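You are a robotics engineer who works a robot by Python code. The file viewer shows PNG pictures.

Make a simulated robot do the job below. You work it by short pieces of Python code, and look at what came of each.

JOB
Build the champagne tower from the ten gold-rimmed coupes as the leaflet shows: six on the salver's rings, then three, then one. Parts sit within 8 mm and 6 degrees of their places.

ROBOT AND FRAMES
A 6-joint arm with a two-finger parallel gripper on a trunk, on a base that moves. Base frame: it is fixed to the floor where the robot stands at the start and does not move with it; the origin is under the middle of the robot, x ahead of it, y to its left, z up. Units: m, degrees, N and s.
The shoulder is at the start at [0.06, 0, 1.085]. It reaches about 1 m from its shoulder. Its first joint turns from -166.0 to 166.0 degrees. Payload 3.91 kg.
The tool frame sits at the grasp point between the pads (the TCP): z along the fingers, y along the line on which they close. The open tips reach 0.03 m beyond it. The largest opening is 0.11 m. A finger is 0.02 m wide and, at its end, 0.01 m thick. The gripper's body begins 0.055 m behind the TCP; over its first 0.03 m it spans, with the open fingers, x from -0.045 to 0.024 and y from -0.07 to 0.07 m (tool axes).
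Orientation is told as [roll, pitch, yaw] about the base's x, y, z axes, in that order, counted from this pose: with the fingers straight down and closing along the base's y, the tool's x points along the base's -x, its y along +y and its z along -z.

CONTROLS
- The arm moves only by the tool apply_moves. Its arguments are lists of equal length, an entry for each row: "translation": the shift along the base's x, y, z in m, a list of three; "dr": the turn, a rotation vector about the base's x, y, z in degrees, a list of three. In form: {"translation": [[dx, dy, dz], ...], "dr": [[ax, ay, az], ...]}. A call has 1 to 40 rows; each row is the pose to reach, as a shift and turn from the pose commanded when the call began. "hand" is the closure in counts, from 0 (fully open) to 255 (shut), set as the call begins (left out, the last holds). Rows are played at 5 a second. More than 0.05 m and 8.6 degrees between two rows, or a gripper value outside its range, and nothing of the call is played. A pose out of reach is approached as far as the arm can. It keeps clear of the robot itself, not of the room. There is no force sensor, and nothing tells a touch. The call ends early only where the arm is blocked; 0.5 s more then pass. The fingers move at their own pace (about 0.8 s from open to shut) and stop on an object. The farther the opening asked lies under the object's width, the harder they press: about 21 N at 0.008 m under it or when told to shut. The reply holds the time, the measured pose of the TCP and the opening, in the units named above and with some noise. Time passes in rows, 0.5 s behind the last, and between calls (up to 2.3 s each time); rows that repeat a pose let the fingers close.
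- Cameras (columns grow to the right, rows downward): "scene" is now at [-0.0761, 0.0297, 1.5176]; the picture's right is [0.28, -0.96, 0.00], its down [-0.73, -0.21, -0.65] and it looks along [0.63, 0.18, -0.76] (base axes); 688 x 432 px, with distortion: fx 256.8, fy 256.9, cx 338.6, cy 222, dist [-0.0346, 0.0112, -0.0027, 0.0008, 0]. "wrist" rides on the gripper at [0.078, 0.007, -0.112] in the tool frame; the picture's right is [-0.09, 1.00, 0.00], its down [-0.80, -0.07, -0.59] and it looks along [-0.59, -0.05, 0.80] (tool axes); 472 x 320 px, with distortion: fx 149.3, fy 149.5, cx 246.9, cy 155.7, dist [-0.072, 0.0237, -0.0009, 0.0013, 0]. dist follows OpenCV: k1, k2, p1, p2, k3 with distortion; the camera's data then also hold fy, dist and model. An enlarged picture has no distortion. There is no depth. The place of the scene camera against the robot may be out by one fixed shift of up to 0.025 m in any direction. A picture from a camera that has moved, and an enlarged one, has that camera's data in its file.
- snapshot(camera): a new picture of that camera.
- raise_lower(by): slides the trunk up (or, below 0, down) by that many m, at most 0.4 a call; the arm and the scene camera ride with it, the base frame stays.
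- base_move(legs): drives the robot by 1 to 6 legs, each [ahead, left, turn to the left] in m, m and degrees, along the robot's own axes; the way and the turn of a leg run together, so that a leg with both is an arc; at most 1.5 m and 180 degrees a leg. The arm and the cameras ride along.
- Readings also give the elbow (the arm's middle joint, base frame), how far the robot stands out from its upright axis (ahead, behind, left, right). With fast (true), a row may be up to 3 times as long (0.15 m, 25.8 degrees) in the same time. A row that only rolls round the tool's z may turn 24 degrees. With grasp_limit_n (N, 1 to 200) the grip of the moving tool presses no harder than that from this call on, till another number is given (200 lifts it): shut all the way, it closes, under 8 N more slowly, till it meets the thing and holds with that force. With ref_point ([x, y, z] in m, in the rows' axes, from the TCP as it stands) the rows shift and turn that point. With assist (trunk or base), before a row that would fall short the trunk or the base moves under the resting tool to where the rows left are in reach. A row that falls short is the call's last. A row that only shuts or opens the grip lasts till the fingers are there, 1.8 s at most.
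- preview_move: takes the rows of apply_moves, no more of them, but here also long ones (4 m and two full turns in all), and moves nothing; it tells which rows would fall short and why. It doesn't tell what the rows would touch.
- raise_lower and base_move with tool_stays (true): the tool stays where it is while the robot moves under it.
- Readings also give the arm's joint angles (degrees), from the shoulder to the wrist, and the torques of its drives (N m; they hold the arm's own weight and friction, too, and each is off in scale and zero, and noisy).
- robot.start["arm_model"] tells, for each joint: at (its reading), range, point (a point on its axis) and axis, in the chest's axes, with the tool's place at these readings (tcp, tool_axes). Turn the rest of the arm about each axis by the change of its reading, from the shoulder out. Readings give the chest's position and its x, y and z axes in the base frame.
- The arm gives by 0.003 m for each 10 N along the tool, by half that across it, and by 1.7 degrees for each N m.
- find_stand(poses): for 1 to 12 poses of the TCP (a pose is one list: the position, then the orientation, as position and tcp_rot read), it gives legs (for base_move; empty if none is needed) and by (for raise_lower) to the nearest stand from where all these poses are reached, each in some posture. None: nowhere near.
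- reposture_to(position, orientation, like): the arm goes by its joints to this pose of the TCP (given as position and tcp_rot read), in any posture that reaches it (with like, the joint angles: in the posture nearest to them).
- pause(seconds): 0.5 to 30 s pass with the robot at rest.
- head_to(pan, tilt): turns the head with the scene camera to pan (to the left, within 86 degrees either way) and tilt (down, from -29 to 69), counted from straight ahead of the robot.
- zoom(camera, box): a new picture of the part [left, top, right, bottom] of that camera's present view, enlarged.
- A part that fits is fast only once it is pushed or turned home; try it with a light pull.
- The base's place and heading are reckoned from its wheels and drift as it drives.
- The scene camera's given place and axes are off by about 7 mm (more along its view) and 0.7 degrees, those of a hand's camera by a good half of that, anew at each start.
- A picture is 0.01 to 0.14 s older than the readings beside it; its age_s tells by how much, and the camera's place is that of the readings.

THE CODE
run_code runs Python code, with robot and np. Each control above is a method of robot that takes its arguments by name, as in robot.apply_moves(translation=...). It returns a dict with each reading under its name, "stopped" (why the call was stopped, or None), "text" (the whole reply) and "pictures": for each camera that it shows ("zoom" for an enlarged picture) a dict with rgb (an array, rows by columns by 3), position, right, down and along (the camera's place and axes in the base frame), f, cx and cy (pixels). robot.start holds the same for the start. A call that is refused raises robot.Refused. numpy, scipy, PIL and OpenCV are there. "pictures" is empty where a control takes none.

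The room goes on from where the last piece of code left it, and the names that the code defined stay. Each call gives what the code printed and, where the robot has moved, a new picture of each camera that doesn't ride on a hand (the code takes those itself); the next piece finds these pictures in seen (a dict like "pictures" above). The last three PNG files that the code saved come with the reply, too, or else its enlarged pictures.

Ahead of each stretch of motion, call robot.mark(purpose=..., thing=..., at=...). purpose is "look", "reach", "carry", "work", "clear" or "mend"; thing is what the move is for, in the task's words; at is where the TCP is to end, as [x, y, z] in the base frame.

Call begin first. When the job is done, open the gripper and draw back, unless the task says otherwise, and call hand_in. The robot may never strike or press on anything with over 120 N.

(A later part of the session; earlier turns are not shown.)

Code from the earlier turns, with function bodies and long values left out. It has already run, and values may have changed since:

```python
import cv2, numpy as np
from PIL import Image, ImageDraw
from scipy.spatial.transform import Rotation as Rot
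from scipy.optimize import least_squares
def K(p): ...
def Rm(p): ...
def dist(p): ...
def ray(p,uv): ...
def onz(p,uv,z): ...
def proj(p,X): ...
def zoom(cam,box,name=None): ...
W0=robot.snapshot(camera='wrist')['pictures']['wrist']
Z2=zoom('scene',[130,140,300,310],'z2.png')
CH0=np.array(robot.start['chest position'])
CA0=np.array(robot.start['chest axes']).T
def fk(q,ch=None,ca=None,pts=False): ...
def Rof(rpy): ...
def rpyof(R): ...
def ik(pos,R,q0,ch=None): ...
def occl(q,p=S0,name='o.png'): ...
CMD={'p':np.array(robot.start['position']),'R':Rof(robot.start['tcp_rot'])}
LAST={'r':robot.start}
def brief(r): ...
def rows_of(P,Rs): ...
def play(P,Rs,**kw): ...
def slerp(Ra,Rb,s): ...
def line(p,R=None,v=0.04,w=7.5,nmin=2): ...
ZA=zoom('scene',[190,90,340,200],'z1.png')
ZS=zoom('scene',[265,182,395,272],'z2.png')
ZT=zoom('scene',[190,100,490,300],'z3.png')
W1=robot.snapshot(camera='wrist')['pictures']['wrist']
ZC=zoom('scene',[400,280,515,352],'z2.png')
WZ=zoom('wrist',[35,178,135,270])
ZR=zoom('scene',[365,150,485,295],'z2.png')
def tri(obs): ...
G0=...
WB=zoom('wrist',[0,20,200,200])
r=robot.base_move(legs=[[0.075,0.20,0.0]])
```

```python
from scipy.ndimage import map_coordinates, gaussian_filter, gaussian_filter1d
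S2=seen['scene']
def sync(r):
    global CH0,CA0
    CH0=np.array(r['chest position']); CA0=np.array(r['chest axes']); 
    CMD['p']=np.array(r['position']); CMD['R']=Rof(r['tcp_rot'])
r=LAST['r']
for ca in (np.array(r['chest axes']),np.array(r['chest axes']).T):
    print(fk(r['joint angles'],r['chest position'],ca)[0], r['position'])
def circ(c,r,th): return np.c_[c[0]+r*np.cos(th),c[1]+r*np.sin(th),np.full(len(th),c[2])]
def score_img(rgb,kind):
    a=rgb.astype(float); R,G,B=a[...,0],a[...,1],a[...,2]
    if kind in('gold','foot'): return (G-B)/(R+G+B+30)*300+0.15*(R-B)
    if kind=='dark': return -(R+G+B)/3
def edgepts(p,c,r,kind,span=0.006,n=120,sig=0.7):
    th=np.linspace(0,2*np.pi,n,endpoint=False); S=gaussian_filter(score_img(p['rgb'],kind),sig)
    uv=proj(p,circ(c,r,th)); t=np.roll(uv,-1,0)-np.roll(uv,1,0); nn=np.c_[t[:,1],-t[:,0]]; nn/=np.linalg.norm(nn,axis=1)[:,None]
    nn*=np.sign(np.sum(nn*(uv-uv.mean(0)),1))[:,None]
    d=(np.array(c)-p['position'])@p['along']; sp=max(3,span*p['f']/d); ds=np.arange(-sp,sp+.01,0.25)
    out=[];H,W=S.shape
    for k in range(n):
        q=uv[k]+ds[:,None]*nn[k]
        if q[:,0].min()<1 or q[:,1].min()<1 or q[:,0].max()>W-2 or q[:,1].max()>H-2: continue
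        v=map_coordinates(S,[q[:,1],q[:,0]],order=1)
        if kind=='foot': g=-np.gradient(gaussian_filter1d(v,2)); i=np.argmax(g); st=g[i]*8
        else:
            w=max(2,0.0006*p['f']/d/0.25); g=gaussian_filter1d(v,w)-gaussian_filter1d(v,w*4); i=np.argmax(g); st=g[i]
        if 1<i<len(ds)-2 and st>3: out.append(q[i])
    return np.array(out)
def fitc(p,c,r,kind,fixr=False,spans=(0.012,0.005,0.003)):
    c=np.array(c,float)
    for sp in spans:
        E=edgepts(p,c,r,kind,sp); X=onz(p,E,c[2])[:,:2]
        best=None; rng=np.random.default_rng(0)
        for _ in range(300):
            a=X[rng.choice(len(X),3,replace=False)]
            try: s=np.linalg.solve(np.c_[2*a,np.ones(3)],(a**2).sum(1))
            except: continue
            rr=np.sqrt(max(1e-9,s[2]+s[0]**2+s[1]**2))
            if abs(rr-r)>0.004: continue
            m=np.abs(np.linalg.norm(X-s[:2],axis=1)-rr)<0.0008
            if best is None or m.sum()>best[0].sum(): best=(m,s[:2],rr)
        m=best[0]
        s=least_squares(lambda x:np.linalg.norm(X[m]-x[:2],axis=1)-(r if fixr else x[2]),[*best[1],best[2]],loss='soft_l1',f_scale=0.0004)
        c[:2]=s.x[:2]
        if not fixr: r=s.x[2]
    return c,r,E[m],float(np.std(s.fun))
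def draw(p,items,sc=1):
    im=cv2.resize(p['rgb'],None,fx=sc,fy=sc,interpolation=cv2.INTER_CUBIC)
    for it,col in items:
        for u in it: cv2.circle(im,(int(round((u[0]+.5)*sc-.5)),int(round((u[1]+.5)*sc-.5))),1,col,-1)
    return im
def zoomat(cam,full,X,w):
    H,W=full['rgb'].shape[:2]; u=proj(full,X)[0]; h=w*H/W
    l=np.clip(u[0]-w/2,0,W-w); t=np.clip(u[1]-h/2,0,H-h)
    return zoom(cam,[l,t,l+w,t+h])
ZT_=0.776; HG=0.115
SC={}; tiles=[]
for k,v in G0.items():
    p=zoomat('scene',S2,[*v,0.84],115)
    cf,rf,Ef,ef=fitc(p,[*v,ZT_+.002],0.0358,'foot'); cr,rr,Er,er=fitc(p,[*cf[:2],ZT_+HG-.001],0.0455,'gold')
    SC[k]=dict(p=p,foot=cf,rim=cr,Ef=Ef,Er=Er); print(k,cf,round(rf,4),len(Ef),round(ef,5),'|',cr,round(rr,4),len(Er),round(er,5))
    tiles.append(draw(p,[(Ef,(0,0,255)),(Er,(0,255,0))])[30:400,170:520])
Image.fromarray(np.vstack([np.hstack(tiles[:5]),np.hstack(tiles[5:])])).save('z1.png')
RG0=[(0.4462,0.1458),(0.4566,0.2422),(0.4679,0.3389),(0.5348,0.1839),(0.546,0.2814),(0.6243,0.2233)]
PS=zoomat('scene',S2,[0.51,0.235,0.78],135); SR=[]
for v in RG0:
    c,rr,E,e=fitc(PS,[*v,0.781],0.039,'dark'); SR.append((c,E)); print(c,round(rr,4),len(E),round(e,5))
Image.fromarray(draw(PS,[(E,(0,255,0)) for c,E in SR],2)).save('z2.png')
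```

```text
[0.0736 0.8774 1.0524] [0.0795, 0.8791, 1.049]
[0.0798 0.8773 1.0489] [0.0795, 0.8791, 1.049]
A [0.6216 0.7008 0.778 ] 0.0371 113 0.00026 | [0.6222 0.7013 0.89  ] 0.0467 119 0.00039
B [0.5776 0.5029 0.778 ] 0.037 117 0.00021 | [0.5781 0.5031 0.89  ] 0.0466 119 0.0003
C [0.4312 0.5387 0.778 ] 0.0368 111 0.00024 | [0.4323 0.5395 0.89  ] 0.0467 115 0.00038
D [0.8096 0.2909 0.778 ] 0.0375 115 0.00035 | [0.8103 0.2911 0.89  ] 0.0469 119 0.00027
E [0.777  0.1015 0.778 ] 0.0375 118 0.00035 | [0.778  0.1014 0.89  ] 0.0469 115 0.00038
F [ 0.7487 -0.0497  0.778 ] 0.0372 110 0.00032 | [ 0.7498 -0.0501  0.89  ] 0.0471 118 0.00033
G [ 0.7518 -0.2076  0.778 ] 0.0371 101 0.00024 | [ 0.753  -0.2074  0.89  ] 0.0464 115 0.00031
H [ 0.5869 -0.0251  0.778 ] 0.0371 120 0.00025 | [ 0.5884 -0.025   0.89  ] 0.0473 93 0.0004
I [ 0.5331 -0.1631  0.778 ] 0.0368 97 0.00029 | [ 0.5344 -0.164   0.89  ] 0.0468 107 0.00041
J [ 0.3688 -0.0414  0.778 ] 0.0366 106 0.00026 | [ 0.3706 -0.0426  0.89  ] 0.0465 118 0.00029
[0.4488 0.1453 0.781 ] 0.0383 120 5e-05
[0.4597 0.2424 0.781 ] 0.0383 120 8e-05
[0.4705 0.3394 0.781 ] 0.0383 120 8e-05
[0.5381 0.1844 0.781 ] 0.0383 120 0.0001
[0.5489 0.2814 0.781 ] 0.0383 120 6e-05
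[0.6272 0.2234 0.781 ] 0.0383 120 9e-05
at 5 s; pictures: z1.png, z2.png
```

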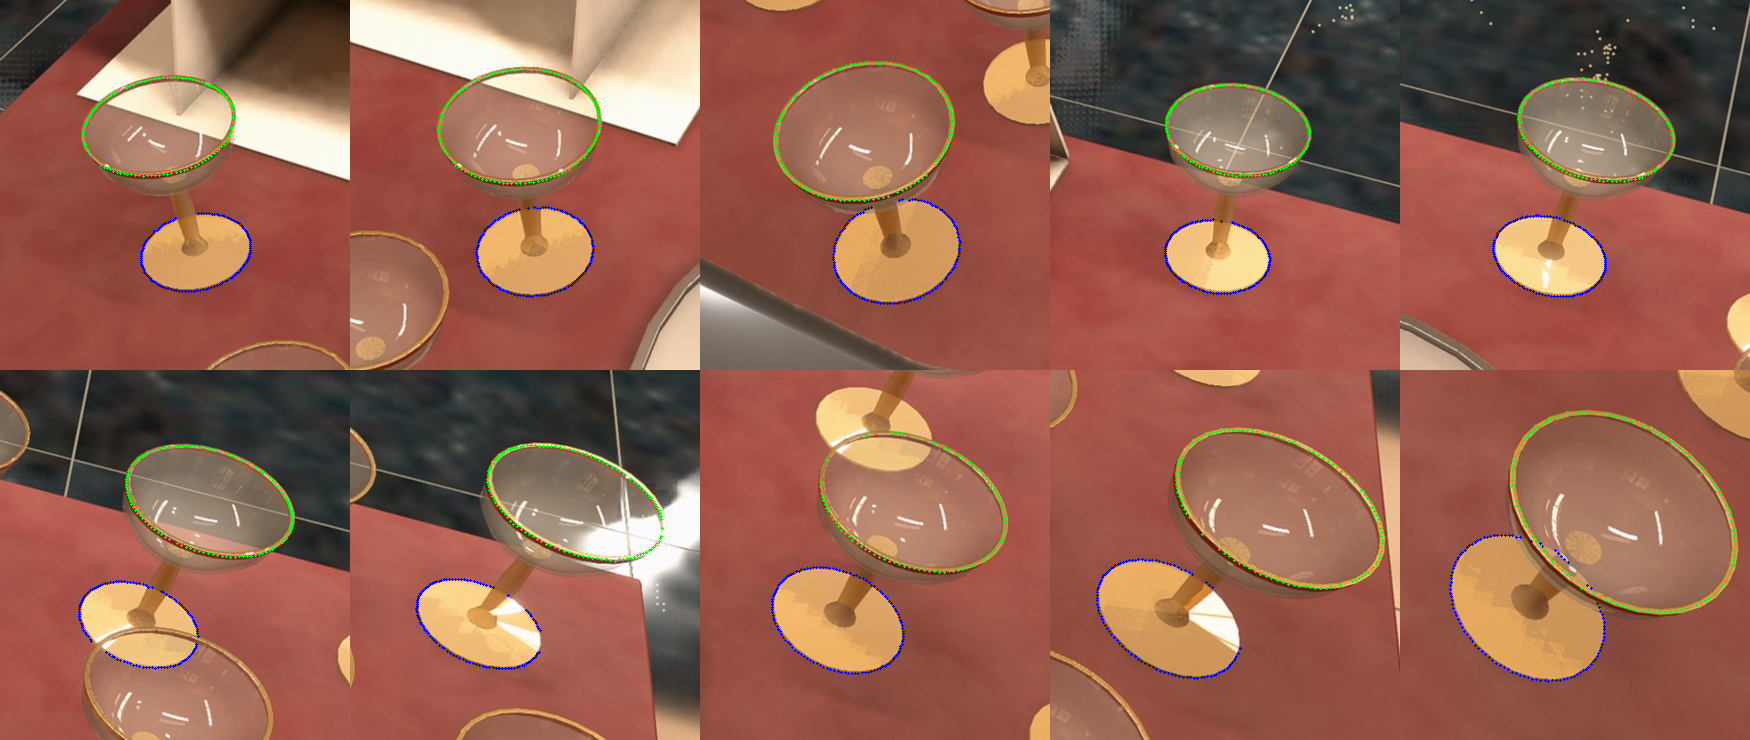

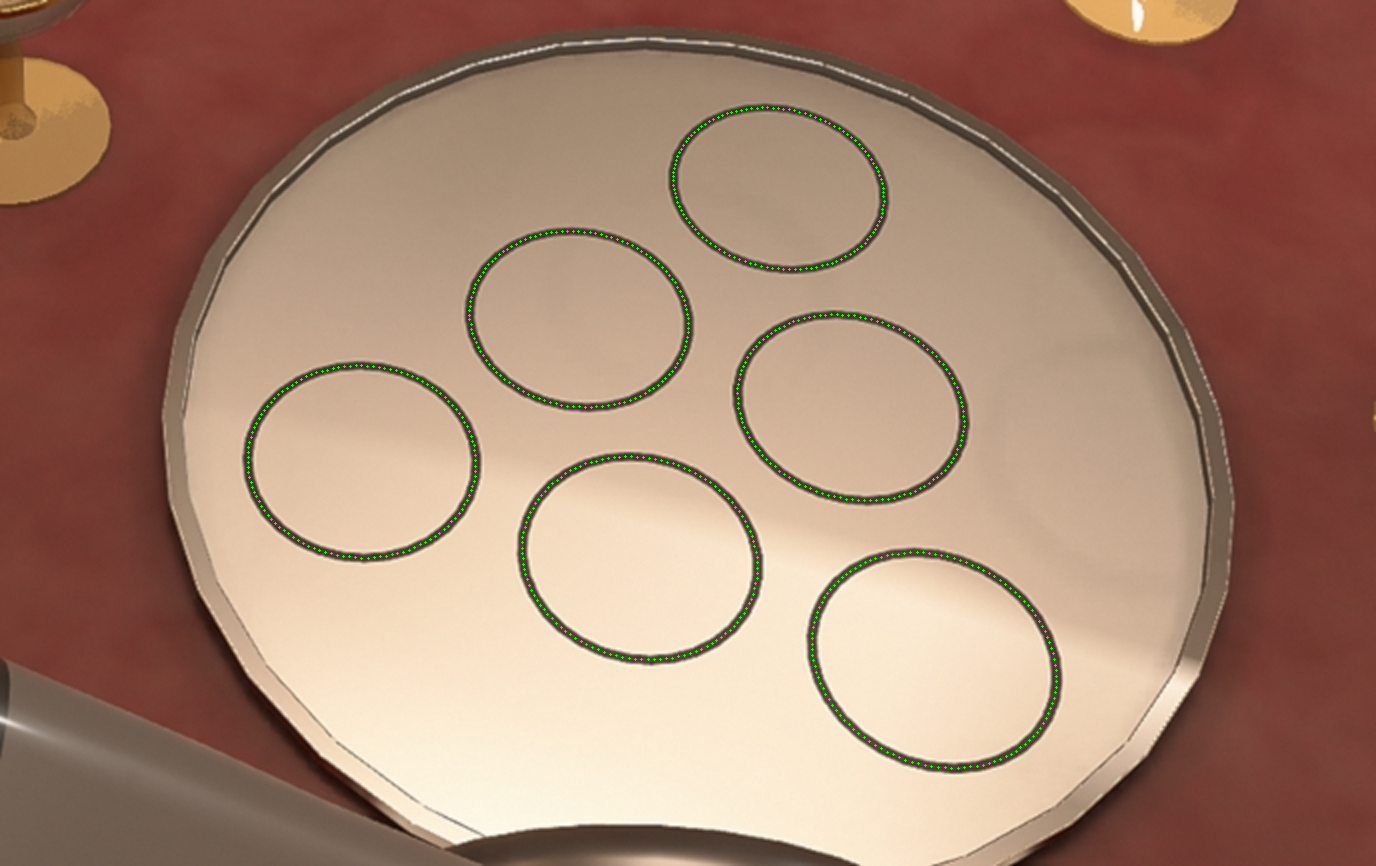

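```python
def sync(r):
    global CH0,CA0
    CH0=np.array(r['chest position']); CA0=np.array(r['chest axes']).T
    CMD['p']=np.array(r['position']); CMD['R']=Rof(r['tcp_rot'])
sync(LAST['r']); QN=np.array(LAST['r']['joint angles'])
# hand camera in the tool frame
Rt=Rof([0,0,0]); CT=np.array([0.078,0.007,-0.112]); RC=Rm(W1)@Rt
def wcam(pos,R):
    M=RC@R.T
    return dict(position=np.array(pos)+R@CT,right=M[0],down=M[1],along=M[2],f=149.3,fy=149.5,cx=246.9,cy=155.7,dist=W1['dist'])
MASK=np.ones((320,472),np.uint8)
for poly in ([(150,178),(365,167),(430,270),(430,320),(100,320),(100,275)],[(155,182),(170,148),(193,130),(203,132),(203,152),(190,182)],[(299,122),(315,122),(358,170),(318,172),(299,142)]):
    cv2.fillPoly(MASK,[np.array(poly)],0)
ZA2=zoom('scene',[225,105,375,215],'z1.png')
BR=np.array([0.885,0.42,0.78]); TR=np.array([0.737,0.438,1.044]); AX=np.array([0.05,0.415,0])
BP=np.array([BR+(TR-BR)*a+AX*b for a in np.linspace(.03,.97,6) for b in np.linspace(.03,.97,8)])
NB=np.cross(AX,TR-BR); NB/=np.linalg.norm(NB); print(NB)
print(proj(ZA2,[BR,TR,TR+AX]))
rng=np.random.default_rng(1); res=[]
for _ in range(30000):
    pos=rng.uniform([0.7,0.25,1.02],[0.98,0.7,1.3]); yaw=rng.uniform(40,175); tl=rng.uniform([-10,-30],[40,15])
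    R=Rot.from_rotvec(np.radians([tl[0],tl[1],0])).as_matrix()@Rof([0,0,yaw])
    wc=pos-0.205*R[:,2]
    if np.linalg.norm(wc-[0.136,0.2,1.085])>0.775: continue
    if pos[1]>0.33 and pos[2]<1.13: continue
    c=wcam(pos,R); v=BP-c['position']; dd=np.linalg.norm(v,axis=1)
    if ((v@c['along'])/dd).min()<0.45: continue
    uv=proj(c,BP).round().astype(int); ok=(uv[:,0]>3)&(uv[:,0]<468)&(uv[:,1]>3)&(uv[:,1]<316)
    vis=np.zeros(len(BP)); vis[ok]=MASK[uv[ok,1],uv[ok,0]]
    cs=-(v@NB)/dd
    res.append((vis.mean(),(cs/dd).min(),np.degrees(np.arccos(cs.min())),*pos,yaw,*tl))
res=np.array(res); g=res[res[:,0]>=0.999]; print(len(g)); print(g[np.argsort(-g[:,1])[:12]])
g2=g[g[:,6]<110]; print(g2[np.argsort(-g2[:,1])[:8]])
```

```text
[ 0.8645 -0.1042  0.4917]
[[549.389  281.0622]
 [500.1899 141.4613]
 [ 99.2808  47.1616]]
991
[[  1.       0.5848  68.0273   0.8221   0.4401   1.1515 170.5817  38.4337   2.1523]
 [  1.       0.5785  67.8953   0.796    0.4104   1.169  174.575    4.4217   6.9588]
 [  1.       0.5784  69.0349   0.7936   0.5423   1.1944 165.8029  27.5153  -5.4028]
 [  1.       0.5652  67.5415   0.8255   0.5262   1.254  155.8869  39.0965 -12.9326]
 [  1.       0.5583  68.7367   0.7814   0.4725   1.2    168.4396   6.9682   2.1681]
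 [  1.       0.5352  67.1428   0.8301   0.3404   1.1823 172.0628  26.8639   6.6913]
 [  1.       0.534   71.7959   0.756    0.5541   1.1719 171.3547  -5.7006  -5.7497]
 [  1.       0.523   68.8206   0.8035   0.5634   1.2801 156.1514  26.3306 -16.9802]
 [  1.       0.5121  71.5811   0.7731   0.6626   1.2349 167.2721  21.736  -19.5821]
 [  1.       0.509   67.6336   0.805    0.4331   1.2751 170.3719  20.6938  -7.5468]
 [  1.       0.5086  68.1287   0.8046   0.3936   1.2342 168.5285  30.8573   2.1291]
 [  1.       0.5066  69.4122   0.7792   0.4324   1.218  173.6531  22.0562   1.1992]]
[[  1.       0.3973  72.708    0.8556   0.32     1.1487 109.3707  38.551    6.2931]
 [  1.       0.3889  73.3606   0.8393   0.3475   1.1571 105.5264  32.233    5.2075]
 [  1.       0.3827  73.5332   0.8628   0.3644   1.1842  84.3942  33.2102  -0.8986]
 [  1.       0.3781  73.375    0.8551   0.3327   1.176  103.4925  39.1794  -3.2623]
 [  1.       0.3589  73.0877   0.8065   0.3617   1.2735 104.3883  23.6212  -2.4231]
 [  1.       0.3577  74.2829   0.8466   0.3383   1.1743  98.1472  31.9599  -5.4721]
 [  1.       0.357   74.896    0.8172   0.4515   1.2428  81.0031  21.2877  -5.0783]
 [  1.       0.3528  73.7465   0.8686   0.266    1.1397 106.0164  37.6261  -3.1928]]
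at 5 s; pictures: z1.png
```

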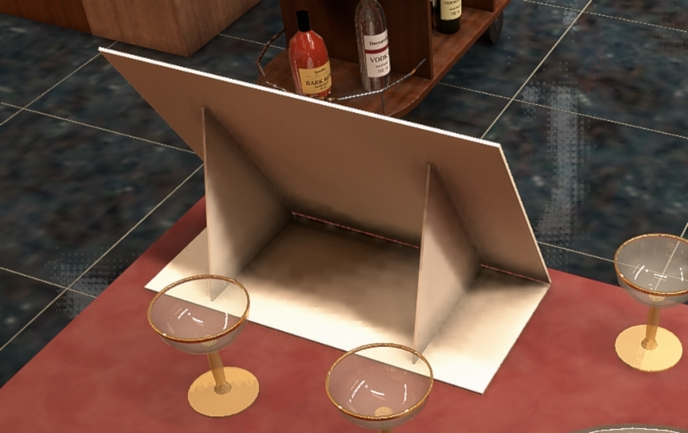

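```python
def yawR(y,tx=0,ty=0): return Rot.from_rotvec(np.radians([tx,ty,0])).as_matrix()@Rof([0,0,y])
def plan(way,R1=None,blend=0.06,turn=(0,1),v=0.046,w=7.8,acc=0.3,v0=None,v1=None,slow0=0.0,slow1=0.0,R0_=None,p0=None):
    """rounded polyline through way; the turn runs over the given share of its length"""
    pts=[np.array(CMD['p'] if p0 is None else p0,float)]+[np.array(x,float) for x in way]
    Ra=CMD['R'] if R0_ is None else R0_; R1=Ra if R1 is None else R1
    C=[pts[0]]
    for i in range(1,len(pts)-1):
        a,b,c=pts[i-1:i+2]; la,lc=np.linalg.norm(a-b),np.linalg.norm(c-b)
        bl=blend[i-1] if isinstance(blend,(list,tuple)) else blend
        da=min(bl,la*(1 if i==1 else .5)); dc=min(bl,lc*(1 if i==len(pts)-2 else .5))
        A=b+(a-b)/la*da; B=b+(c-b)/lc*dc
        C+=[(1-t)**2*A+2*t*(1-t)*b+t*t*B for t in np.linspace(0,1,30)]
    C.append(pts[-1]); C=np.array(C); s=np.r_[0,np.cumsum(np.linalg.norm(np.diff(C,axis=0),axis=1))]+np.arange(len(C))*1e-9
    N=800; ss=np.linspace(0,s[-1],N); X=np.c_[[np.interp(ss,s,C[:,k]) for k in range(3)]].T
    u=np.clip((ss/s[-1]-turn[0])/(turn[1]-turn[0]),0,1)
    if turn!=(0,1): u=0.5*u+0.5*(3*u*u-2*u**3)
    ang=np.degrees(Rot.from_matrix(R1@Ra.T).magnitude())
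    vl=np.full(N-1,v)
    if v0: vl=np.minimum(vl,v0+np.maximum(0,ss[1:]-slow0)*0.6)
    if v1: vl=np.minimum(vl,v1+np.maximum(0,s[-1]-ss[1:]-slow1)*0.6)
    m=np.r_[0,np.cumsum(np.maximum(np.diff(ss)/v,np.diff(u)*ang/w))]; dm=np.diff(m); mm=(m[1:]+m[:-1])/2
    sp=np.minimum(1,np.minimum(np.sqrt(2*acc*mm),np.sqrt(2*acc*(m[-1]-mm))))
    dt=np.maximum(dm/sp,np.diff(ss)/vl); T=np.r_[0,np.cumsum(dt)]
    n=max(2,int(np.ceil(T[-1]))); tt=np.arange(1,n+1)/n*T[-1]
    P=np.c_[[np.interp(tt,T,X[:,k]) for k in range(3)]].T
    return list(P),[slerp(Ra,R1,k) for k in np.interp(tt,T,u)]
def check(P,Rs,show=False):
    q=np.array(LAST['r']['joint angles'],float); Q=[];E=[]
    for p,R in zip(P,Rs):
        q,e=ik(p,R,q); Q.append(q); E.append(e)
    Q=np.array(Q); print(len(P),'rows; ik err',round(max(E),4),'q min',Q.min(0).round(),'max',Q.max(0).round(),'step',np.abs(np.diff(Q,axis=0)).max(0).round())
    t,d=rows_of(P,Rs); tx=robot.preview_move(translation=t,dr=d)['text']; print(tx[:400])
    return Q
PL=np.array([0.815,0.43,1.18]); RL=yawR(155,22,0)
c=wcam(PL,RL); print(proj(c,[BR,TR,TR+AX,BR+AX]), c['position'])
P,Rs=plan([(0.45,0.66,1.19),PL],RL,blend=0.4)
Q=check(P,Rs); print(np.array(P)[::3])
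```

```text
[[289.0068  19.0248]
 [289.2906 131.7531]
 [161.5766 150.9391]
 [181.2127  76.659 ]] [0.8827 0.3516 1.2691]
24 rows; ik err 0.0 q min [-100.   28.    0.   23.   -7.   62. -134.] max [-18.  56.   0.  76.  21.  94.  99.] step [ 5.  5.  0.  8.  3.  5. 14.]
every row is in reach
[[0.0858 0.8754 1.0514]
 [0.1622 0.8302 1.0799]
 [0.2669 0.7677 1.1136]
 [0.3727 0.7038 1.1407]
 [0.4794 0.6388 1.1609]
 [0.5865 0.5728 1.1742]
 [0.6938 0.5061 1.1807]
 [0.7917 0.4447 1.1806]]
at 5 s; pictures: scene
```

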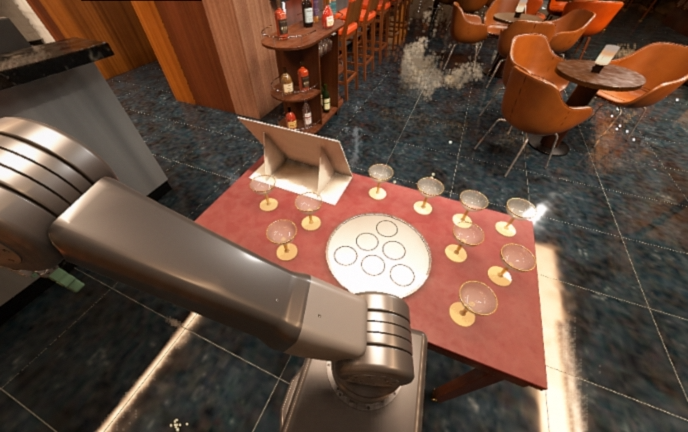

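```python
robot.mark(purpose='look',thing='leaflet',at=PL.tolist())
r=play(P,Rs,hand=0)
W2=robot.snapshot(camera='wrist')['pictures']['wrist']
Image.fromarray(W2['rgb']).resize((1416,960),Image.LANCZOS).save('w.png')
uv=proj(W2,[BR,TR,TR+AX,BR+AX]); print(uv)
WL=zoom('wrist',[120,0,350,165]); Image.fromarray(WL['rgb']).rotate(180).resize((1416,960),Image.LANCZOS).save('z1.png')
```

```text
t 10.5 pos [0.815, 0.4287, 1.178] rot [-20.0, -9.0, 156.6] w 0.11 q [-18.0, 55.2, 0.0, 23.4, 20.8, 94.1, -134.4] stop None
[[287.4336  19.6388]
 [287.9615 132.1362]
 [160.8339 151.6109]
 [180.2461  77.2703]]
at 10 s; pictures: scene, w.png, z1.png
```

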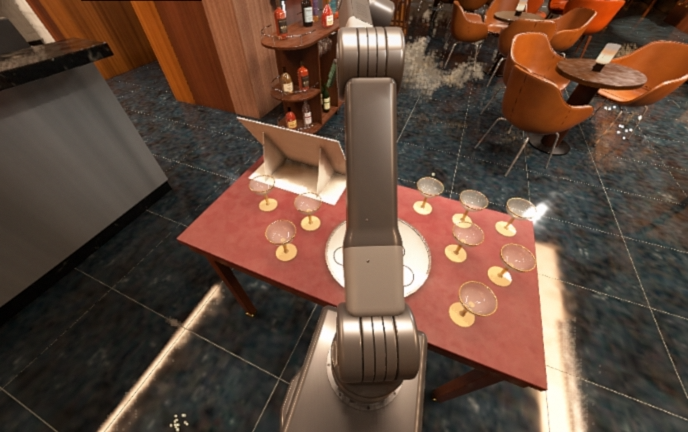

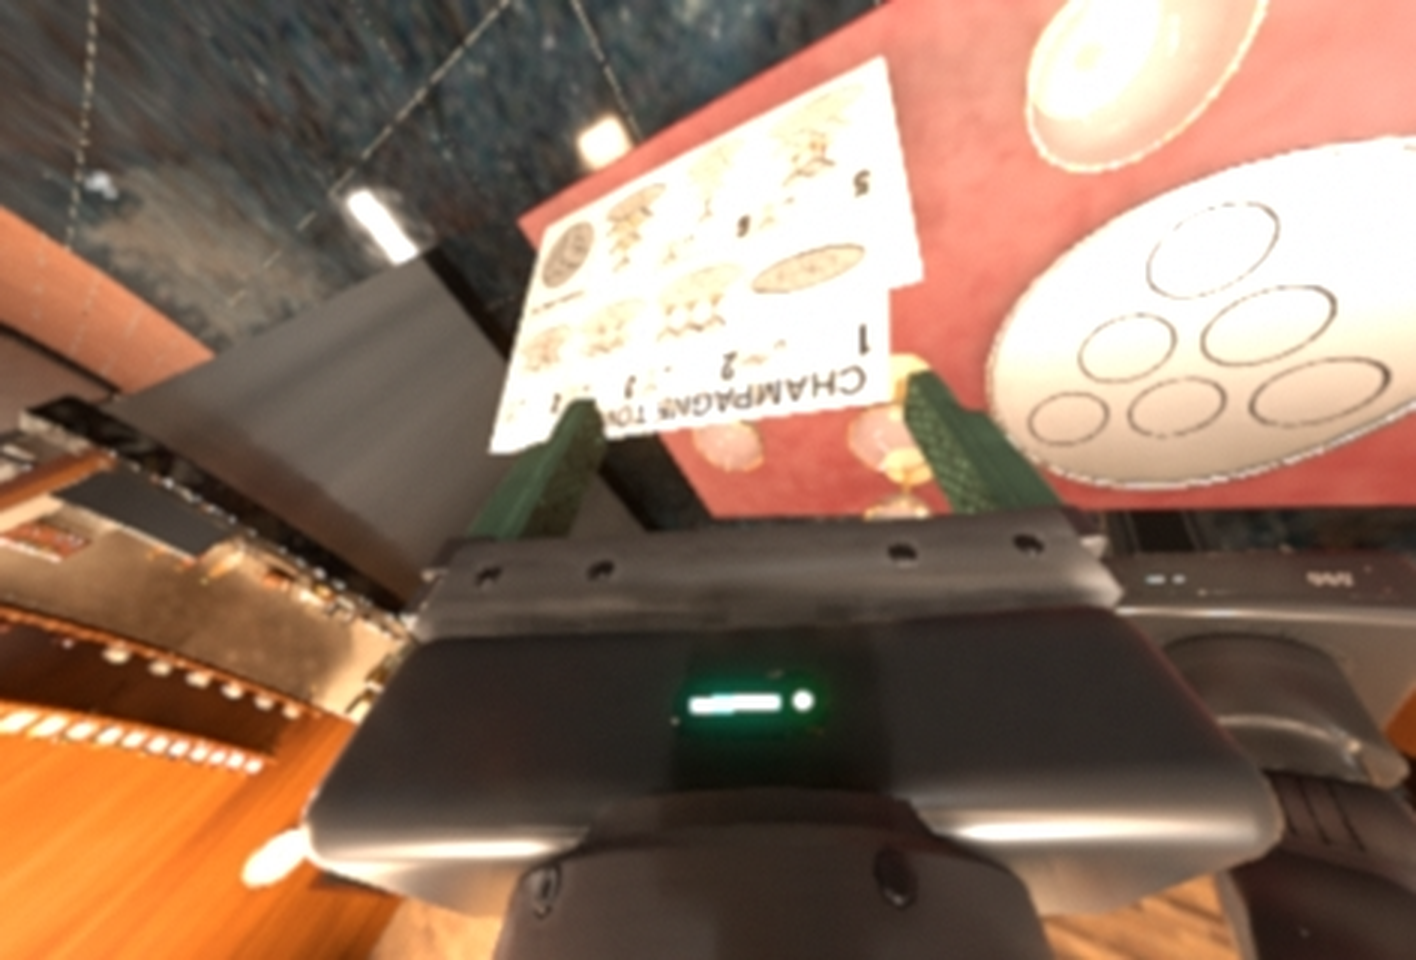

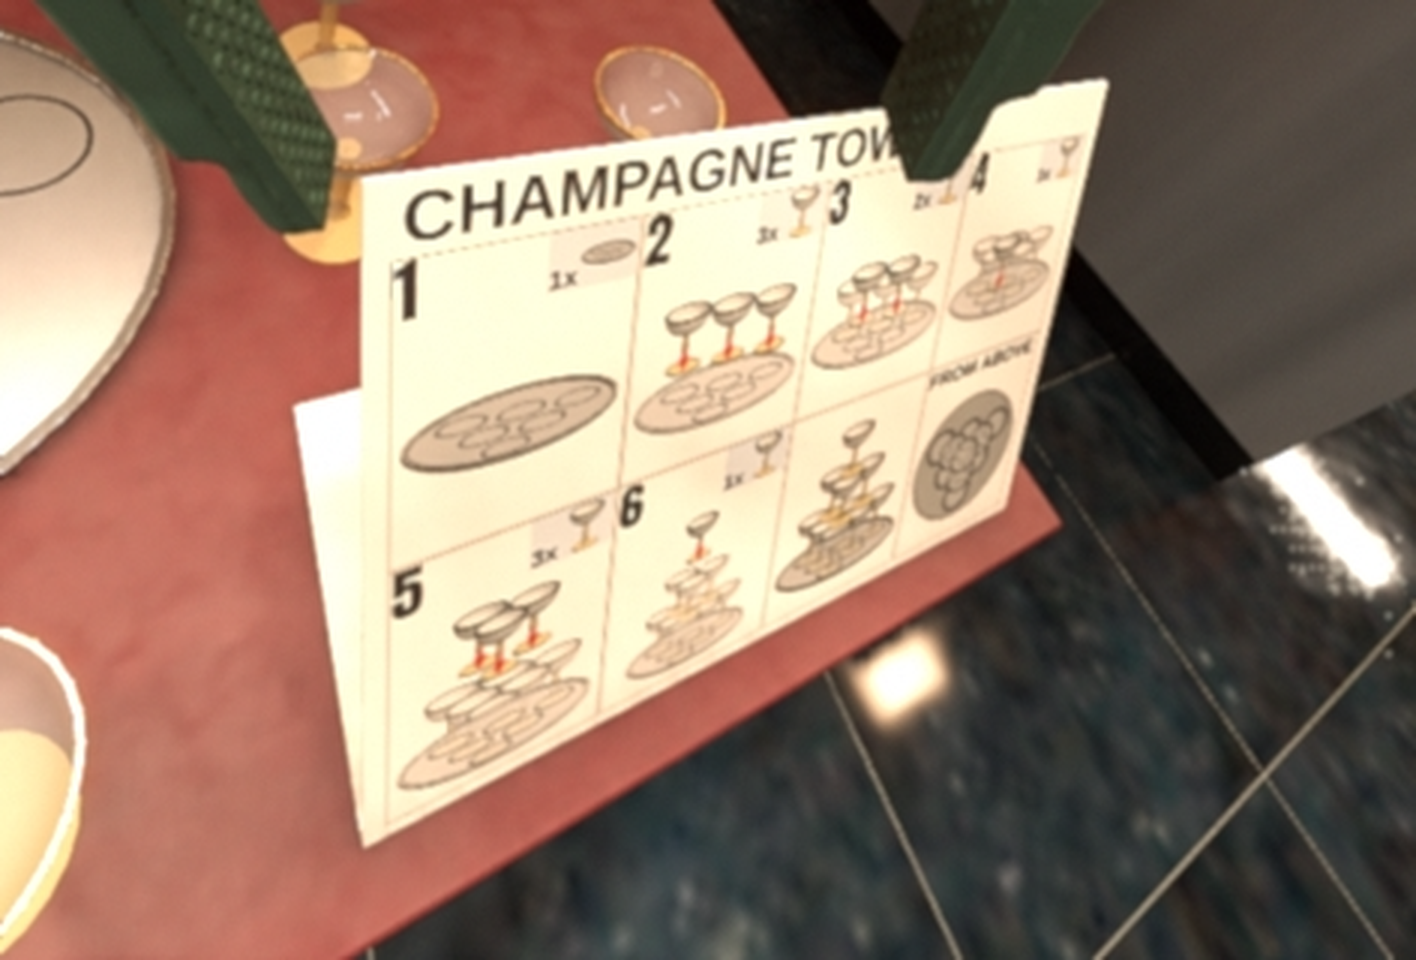

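```python
WL2=zoom('wrist',[155,15,305,155])
src=np.array([(363,178),(1107,77),(1003,512),(365,848)],float)
src=np.c_[(1415-src[:,0]+.5)/3-.5,(959-src[:,1]+.5)/3-.5]
dirs=ray(WL,src)
out=np.zeros((900,1260,3),np.float32); wt=np.zeros((900,1260,1),np.float32)
for box in ([155,15,305,155],[215,10,300,70],[215,45,300,105],[215,85,300,145],[155,45,240,105],[155,95,240,155]):
    p=zoom('wrist',box); uv=proj(p,p['position']+dirs)
    Hm=cv2.getPerspectiveTransform(uv.astype(np.float32),np.float32([(0,0),(1259,0),(1259,899),(0,899)]))
    w_=p['f']**4/1e10
    m=cv2.warpPerspective(np.ones(p['rgb'].shape[:2],np.float32),Hm,(1260,900))[...,None]>0.999
    out+=cv2.warpPerspective(p['rgb'],Hm,(1260,900),flags=cv2.INTER_CUBIC)*m*w_; wt+=m*w_
Image.fromarray(np.clip(out/np.maximum(wt,1e-9),0,255).astype(np.uint8)).save('z1.png')
FL=zoom('wrist',[140,125,220,190]); FR=zoom('wrist',[285,115,365,180])
Image.fromarray(np.hstack([FL['rgb'],FR['rgb']])).resize((1888,640),Image.LANCZOS).point(lambda v:int(255*(v/255)**0.6)).save('z2.png')
CR=zoom('wrist',[330,55,472,160]); Image.fromarray(CR['rgb']).resize((944,640),Image.LANCZOS).save('z3.png')
for i in range(4):
    p=robot.snapshot(camera='wrist'); print(p.keys(),p['pictures']['wrist']['position'],p['pictures']['wrist']['along'])
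```

```text
dict_keys(['stopped', 'text', 'taken', 'pictures']) [0.8828 0.35   1.2686] [-0.5145  0.5744 -0.6366]
dict_keys(['stopped', 'text', 'taken', 'pictures']) [0.8828 0.35   1.2686] [-0.5145  0.5744 -0.6366]
dict_keys(['stopped', 'text', 'taken', 'pictures']) [0.8828 0.35   1.2686] [-0.5145  0.5744 -0.6366]
dict_keys(['stopped', 'text', 'taken', 'pictures']) [0.8828 0.35   1.2686] [-0.5145  0.5744 -0.6366]
at 10 s; pictures: z1.png, z2.png, z3.png
```

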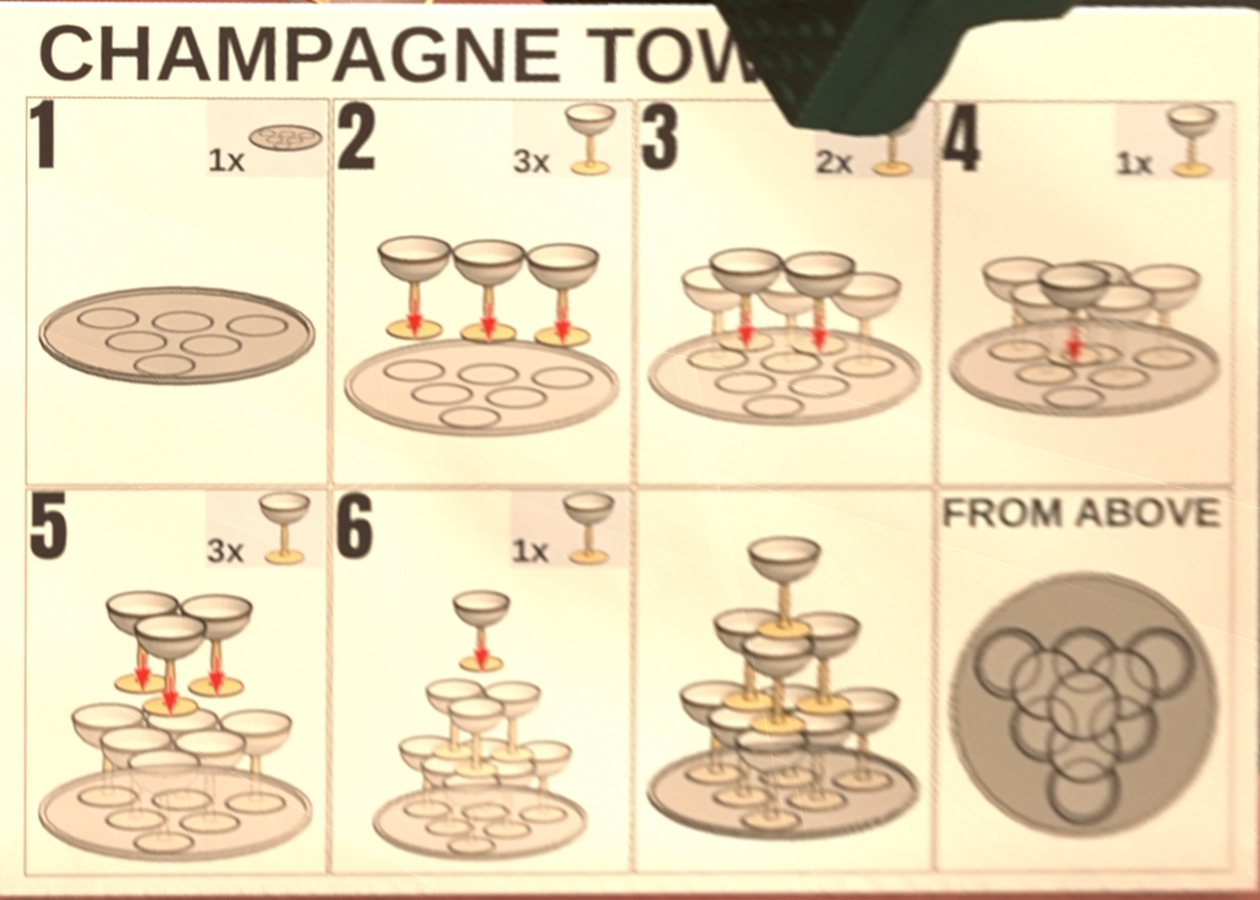

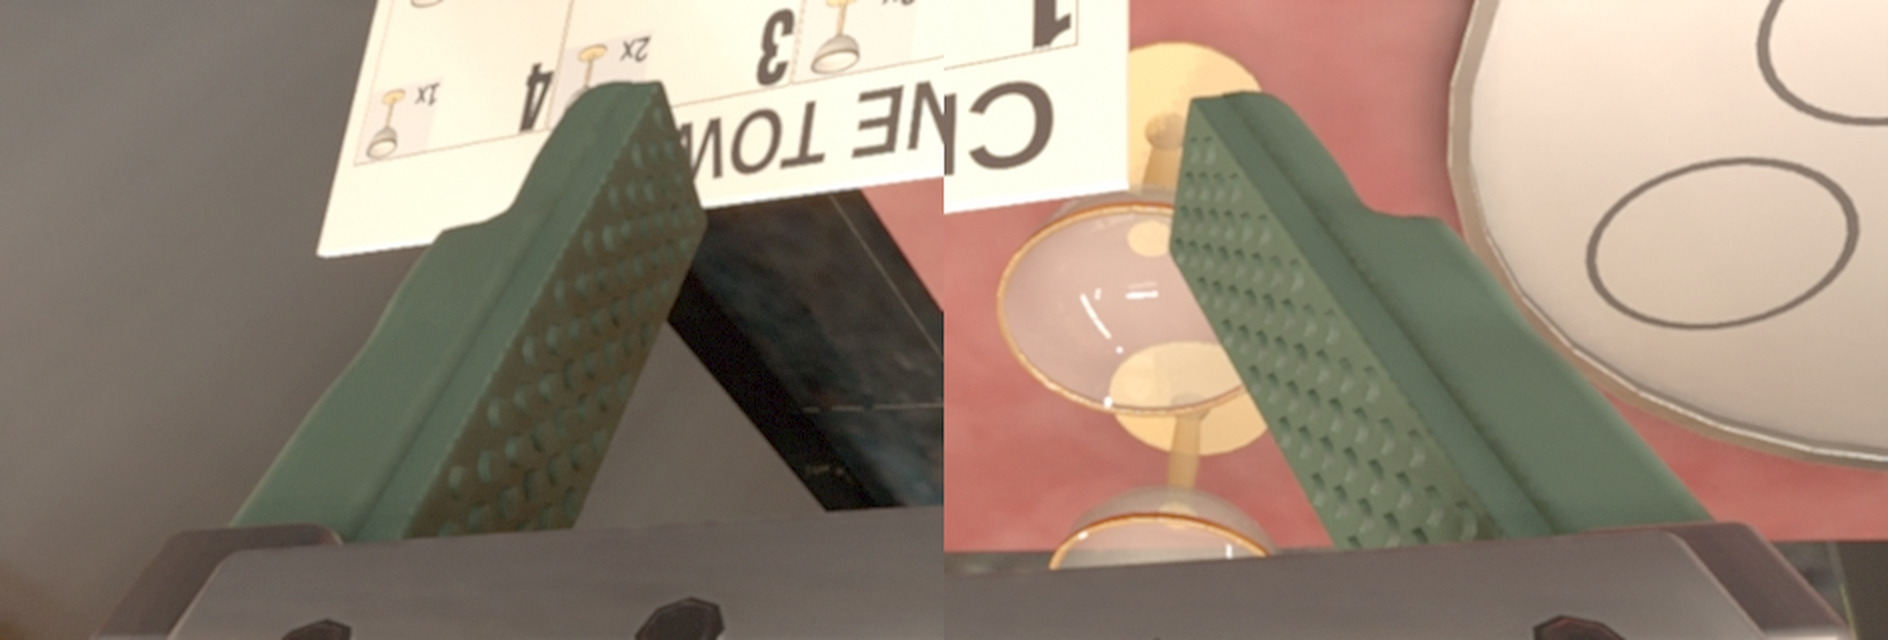

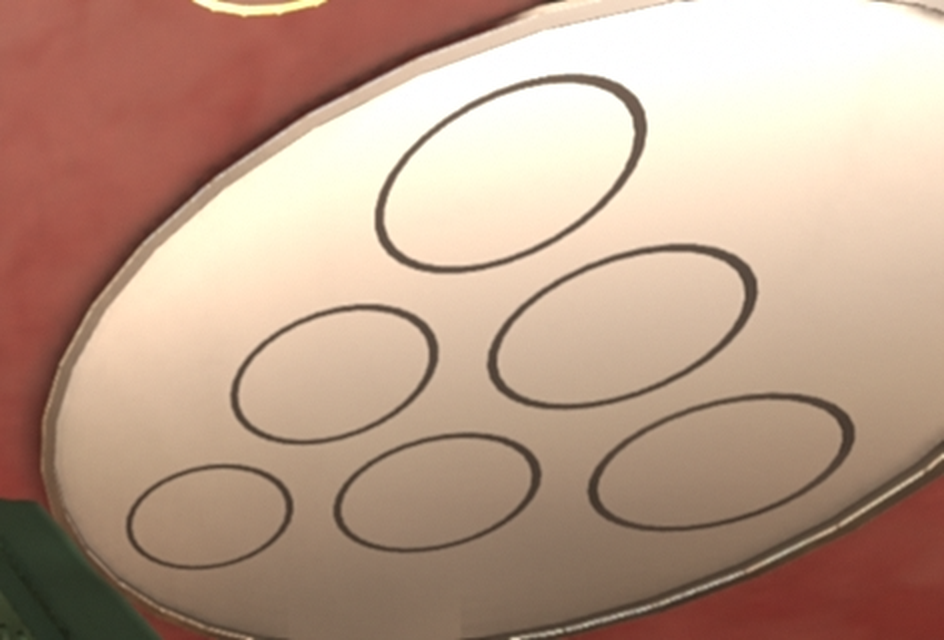

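```python
r=LAST['r']; Rr=Rof(r['tcp_rot']); pr=np.array(r['position'])
print('mount',Rr.T@(W2['position']-pr), Rm(W2)@Rr, RC)
def toolcam(p):
    q=dict(p); q['position']=CT.copy(); q['right'],q['down'],q['along']=RC; return q
tl,tr=toolcam(FL),toolcam(FR)
print(proj(tl,[(0.01,-0.055,0.03),(-0.01,-0.055,0.03)]),[(330,42),(353,108.5)])
print(proj(tr,[(0.01,0.055,0.03),(-0.01,0.055,0.03)]),[(123.5,49),(113,123.5)])
def onx(p,uv,x):
    d=ray(p,uv); o=np.array(p['position']); return o+d*((x-o[0])/d[:,0])[:,None]
print(onx(tr,(np.array([(1191,98),(1262,92),(1300,118),(1365,205),(1440,219),(1545,345),(1708,518),(1505,535)])-[944,0])/2,0.01))
print(onx(tl,np.array([(660,84),(605,84),(565,112),(510,208),(440,235),(360,355),(230,525),(412,535)])/2,0.01))
OBS=[]   # (camera kind, picture, edge points, circle id)
for k in SC:
    OBS.append(('s',SC[k]['p'],SC[k]['Ef'],('foot',k))); OBS.append(('s',SC[k]['p'],SC[k]['Er'],('rim',k)))
for i,(c,E) in enumerate(SR): OBS.append(('s',PS,E,('ring',i)))
for i,(c,E) in enumerate(SR):
    c2,rr,E2,e=fitc(CR,c,0.0383,'dark'); print(i,c2-c,round(rr,4),len(E2),round(e,5)); OBS.append(('w',CR,E2,('ring',i)))
tiles=[]
for k,kind,w in (('D','rim',130),('A','rim',80),('B','rim',80)):
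    p=zoomat('wrist',W2,SC[k][kind],w)
    try:
        c2,rr,E2,e=fitc(p,SC[k][kind],0.0467,'gold'); print(k,c2-SC[k][kind],round(rr,4),len(E2),round(e,5)); tiles.append(draw(p,[(E2,(0,255,0))]))
    except Exception as ex: print(k,ex); tiles.append(p['rgb'])
Image.fromarray(np.hstack(tiles)).save('z1.png')
```

```text
mount [ 0.0782  0.007  -0.1133] [[-0.0889  0.996  -0.0025]
 [-0.8009 -0.073  -0.5944]
 [-0.5922 -0.0509  0.8042]] [[-0.0866  0.9962  0.    ]
 [-0.8019 -0.0697 -0.5934]
 [-0.5911 -0.0514  0.8049]]
[[312.496   36.4537]
 [337.1553 111.1755]] [(330, 42), (353, 108.5)]
[[105.2981  45.7806]
 [ 94.7829 125.821 ]] [(123.5, 49), (113, 123.5)]
[[ 0.01    0.0582  0.0277]
 [ 0.01    0.0656  0.0278]
 [ 0.01    0.0672  0.0212]
 [ 0.01    0.0665  0.0028]
 [ 0.01    0.0717 -0.0006]
 [ 0.01    0.071  -0.0206]
 [ 0.01    0.0714 -0.0411]
 [ 0.01    0.0581 -0.0415]]
[[ 0.01   -0.0501  0.0266]
 [ 0.01   -0.0566  0.0276]
 [ 0.01   -0.0591  0.0217]
 [ 0.01   -0.0583  0.0025]
 [ 0.01   -0.0636 -0.0014]
 [ 0.01   -0.0632 -0.0196]
 [ 0.01   -0.0641 -0.0392]
 [ 0.01   -0.0496 -0.0414]]
0 [-0.0058 -0.0128  0.    ] 0.0383 120 0.00013
1 [-0.0054 -0.0129  0.    ] 0.0383 120 3e-05
2 [-0.005  -0.0132  0.    ] 0.0383 120 4e-05
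3 [-0.0057 -0.0128  0.    ] 0.0382 120 0.00012
4 [-0.0053 -0.0129  0.    ] 0.0382 120 2e-05
5 [-0.0055 -0.0127  0.    ] 0.0382 120 0.0001
D [-0.0048 -0.0124  0.    ] 0.0484 82 0.00015
A [-0.0048 -0.0137  0.    ] 0.0464 83 0.00032
B [-0.0056 -0.0143  0.    ] 0.0475 71 0.00026
at 10 s; pictures: z1.png
```

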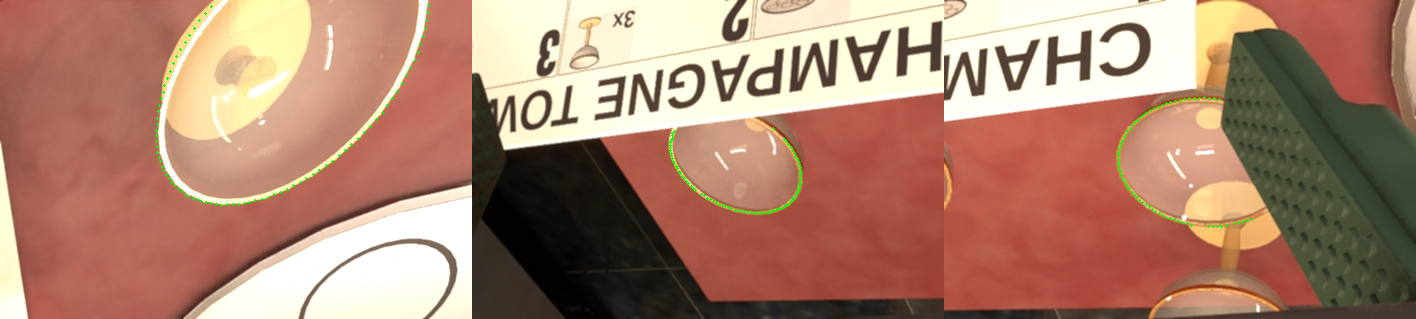

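```python
CAL={'w':np.zeros(6),'s':np.zeros(6)}
def cor(p,d):
    q=dict(p); M=Rm(p); q['position']=np.array(p['position'])+d[:3]@M
    q['right'],q['down'],q['along']=Rot.from_rotvec(d[3:]).as_matrix()@M; return q
def pack(kind,p,E,cid,wt=1.0,n=24):
    E=E[np.linspace(0,len(E)-1,min(n,len(E))).astype(int)]
    M=Rm(p); return dict(kind=kind,o=np.array(p['position']),M=M,n=ray(p,E)@M.T,cid=cid,wt=wt,view=(kind,*np.round(p['position'],4)))
OB=[pack(*o) for o in OBS]
for k,w in (('A',80),('B',80)):
    p=zoomat('wrist',W2,SC[k]['rim'],w); c2,rr,E2,e=fitc(p,SC[k]['rim'],0.0467,'gold'); OB.append(pack('w',p,E2,('rim',k),0.5))
FPT=[(tl,(330,42),(0.01,-0.055,0.03)),(tl,(353,108.5),(-0.01,-0.055,0.03)),(tr,(123.5,49),(0.01,0.055,0.03)),(tr,(113,123.5),(-0.01,0.055,0.03))]
FLN=[(tl,(206,267.5),(0.01,-0.055)),(tl,(286,263),(-0.01,-0.055)),(tr,((1505-944)/2,267.5),(0.01,0.055)),(tr,((1338-944)/2,274),(-0.01,0.055))]
KEYS=list(G0)
def BA(verbose=True):
    views=sorted({o['view'] for o in OB if o['kind']=='w'}); vi={v:i for i,v in enumerate(views)}
    x0=np.r_[CAL['w'],CAL['s'],0.776,0.005,0.112,0.0467,0.037,0.0383,0.009,0.055,0.03,np.array([SC[k]['foot'][:2] for k in KEYS]).ravel(),np.array([c[:2] for c,E in SR]).ravel(),np.zeros(6*len(views))]
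    def un(x): return x[:6],x[6:12],x[12:21],x[21:41].reshape(-1,2),x[41:53].reshape(-1,2),x[53:].reshape(-1,6)
    def f(x,det=False):
        dw,ds,g,gp,rp,dv=un(x); zf,dzs,h,rr,rf,rg,fx,fy,fz=g; out=[]
        for o in OB:
            d=dw+dv[vi[o['view']]] if o['kind']=='w' else ds
            O=o['o']+d[:3]@o['M']; D=o['n']@(Rot.from_rotvec(d[3:]).as_matrix()@o['M'])
            t,k=o['cid']
            if t=='ring': c,z,r_=rp[k],zf+dzs,rg
            elif t=='foot': c,z,r_=gp[KEYS.index(k)],zf,rf
            else: c,z,r_=gp[KEYS.index(k)],zf+h,rr
            X=O+D*((z-O[2])/D[:,2])[:,None]; e=np.linalg.norm(X[:,:2]-c,axis=1)-r_
            if det: print(o['kind'],o['cid'],'rms mm',round(1e3*np.sqrt((e**2).mean()),2)) if (o['kind']=='w') else None
            out.append(e/(0.0004 if t=='ring' else 0.001)*o['wt'])
        for p,uv,X in FPT:
            e=(proj(cor(p,dw),[(np.sign(X[0])*fx,np.sign(X[1])*fy,fz)])[0]-uv)/1.5; out.append(e)
            if det: print('tip px',e*1.5)
        for p,uv,X in FLN:
            a=proj(cor(p,dw),[(np.sign(X[0])*fx,np.sign(X[1])*fy,z) for z in(0.03,-0.04)]); t=(a[1]-a[0])/np.linalg.norm(a[1]-a[0]); v=np.array(uv)-a[0]
            e=v[0]*t[1]-v[1]*t[0]; out.append([e/2.5])
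            if det: print('edge px',round(e,1))
        out+=[dw[:3]/0.003,dw[3:]/np.radians(0.35),ds[:3]/0.012,ds[3:]/np.radians(0.6),[(fx-0.0095)/0.001,(fy-0.055)/0.0005,(fz-0.03)/0.001],(dv[:,:3]/0.0005).ravel(),(dv[:,3:]/np.radians(0.08)).ravel()]
        return np.concatenate(out)
    s=least_squares(f,x0,x_scale=1e-3,loss='soft_l1',f_scale=2.0)
    dw,ds,g,gp,rp,dv=un(s.x); sd=np.sqrt(np.diag(np.linalg.inv(s.jac.T@s.jac)))
    CAL['w'],CAL['s']=dw.copy(),ds.copy()
    print('wrist mm',dw[:3]*1e3,'deg',np.degrees(dw[3:]),'sd',sd[:3]*1e3,np.degrees(sd[3:6]))
    print('scene mm',ds[:3]*1e3,'deg',np.degrees(ds[3:]))
    print('zfoot,dz ring,h,r rim,r foot,r ring,finger',g,'sd',sd[12:21]); print('views',dv[:,:3]*1e3,np.degrees(dv[:,3:]))
    if verbose: f(s.x,True)
    print({k:v.round(4).tolist() for k,v in zip(KEYS,gp)},sd[21:23]); print(rp)
    return dict(g=g,G=dict(zip(KEYS,gp.copy())),RG=rp.copy())
M_=BA()
```

```text
wrist mm [-3.3429 -0.0373  0.0747] deg [-0.0653  0.2268 -0.0435] sd [0.4908 0.6839 1.4699] [0.1287 0.1629 0.123 ]
scene mm [ 8.8619 -8.1097 16.8032] deg [-0.0453 -0.0821 -0.2306]
zfoot,dz ring,h,r rim,r foot,r ring,finger [0.7899 0.0032 0.11   0.0455 0.0361 0.0373 0.0092 0.055  0.03  ] sd [0.008  0.0004 0.0018 0.0007 0.0006 0.0006 0.0002 0.0005 0.001 ]
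views [[0.0059 0.0276 0.0127]] [[-0.0178  0.0176  0.0282]]
w ('ring', 0) rms mm 0.1
w ('ring', 1) rms mm 0.04
w ('ring', 2) rms mm 0.06
w ('ring', 3) rms mm 0.1
w ('ring', 4) rms mm 0.03
w ('ring', 5) rms mm 0.1
w ('rim', 'A') rms mm 0.5
w ('rim', 'B') rms mm 0.57
tip px [ 1.473 -0.871]
tip px [0.0982 0.9848]
tip px [-0.0968  0.9624]
tip px [-0.2113 -0.0834]
edge px 3.0
edge px 0.8
edge px 0.9
edge px -1.9
{'A': [0.6271, 0.6841], 'B': [0.583, 0.491], 'C': [0.4409, 0.5267], 'D': [0.808, 0.2836], 'E': [0.7754, 0.0992], 'F': [0.747, -0.0478], 'G': [0.7491, -0.2011], 'H': [0.5897, -0.0233], 'I': [0.5367, -0.1575], 'J': [0.3777, -0.0387]} [0.0044 0.0055]
[[0.4557 0.1432]
 [0.4668 0.2377]
 [0.4778 0.3321]
 [0.5428 0.1809]
 [0.5539 0.2753]
 [0.6299 0.2186]]
at 10 s; pictures: 057_zoom.png, 058_zoom.png
```

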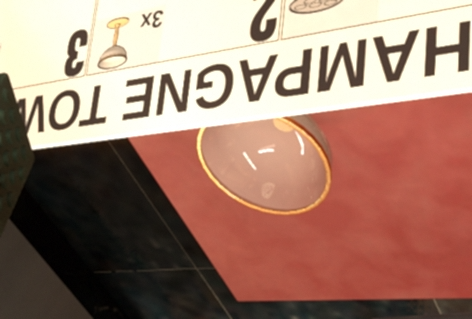

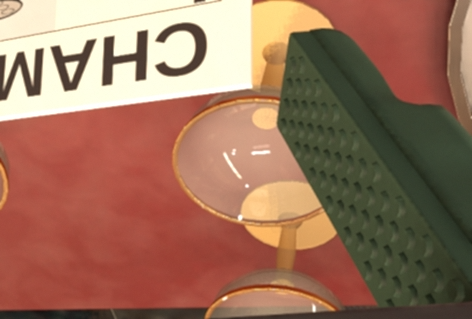

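```python
PD=np.array([0.806,0.283,0.985])
P,Rs=plan([(0.808,0.283,1.13),PD],yawR(115),blend=0.11)
Q=check(P,Rs); print(np.array(P))
robot.mark(purpose='reach',thing='coupe 1 (far middle)',at=[0.806,0.283,0.91])
r=play(P,Rs)
W3=robot.snapshot(camera='wrist')['pictures']['wrist']
Image.fromarray(W3['rgb']).resize((1416,960),Image.LANCZOS).save('w.png')
def tcp_of(p):
    R=Rm(p).T@RC; return np.array(p['position'])-R@CT,R
print(tcp_of(W3)[0],rpyof(tcp_of(W3)[1]))
```

```text
10 rows; ik err 0.0 q min [ -18.   52.    0.   24.    0.   72. -134.] max [ -11.   59.    0.   48.   21.   94. -102.] step [2. 2. 0. 5. 3. 4. 6.]
every row is in reach
[[0.8147 0.4237 1.1779]
 [0.8139 0.4065 1.172 ]
 [0.8125 0.3785 1.1623]
 [0.8108 0.3429 1.1439]
 [0.8091 0.3122 1.1155]
 [0.8077 0.2922 1.0787]
 [0.8068 0.2839 1.0395]
 [0.8063 0.283  1.0098]
 [0.8061 0.283  0.9917]
 [0.806  0.283  0.985 ]]
t 13.5 pos [0.8074, 0.2832, 0.9854] rot [0.2, 0.2, 114.9] w 0.11 q [-13.0, 59.1, 0.0, 48.6, -0.2, 72.4, -102.1] stop None
[0.807  0.2819 0.9848] [  0.1798   0.0432 114.9177]
at 14 s; pictures: scene, w.png
```

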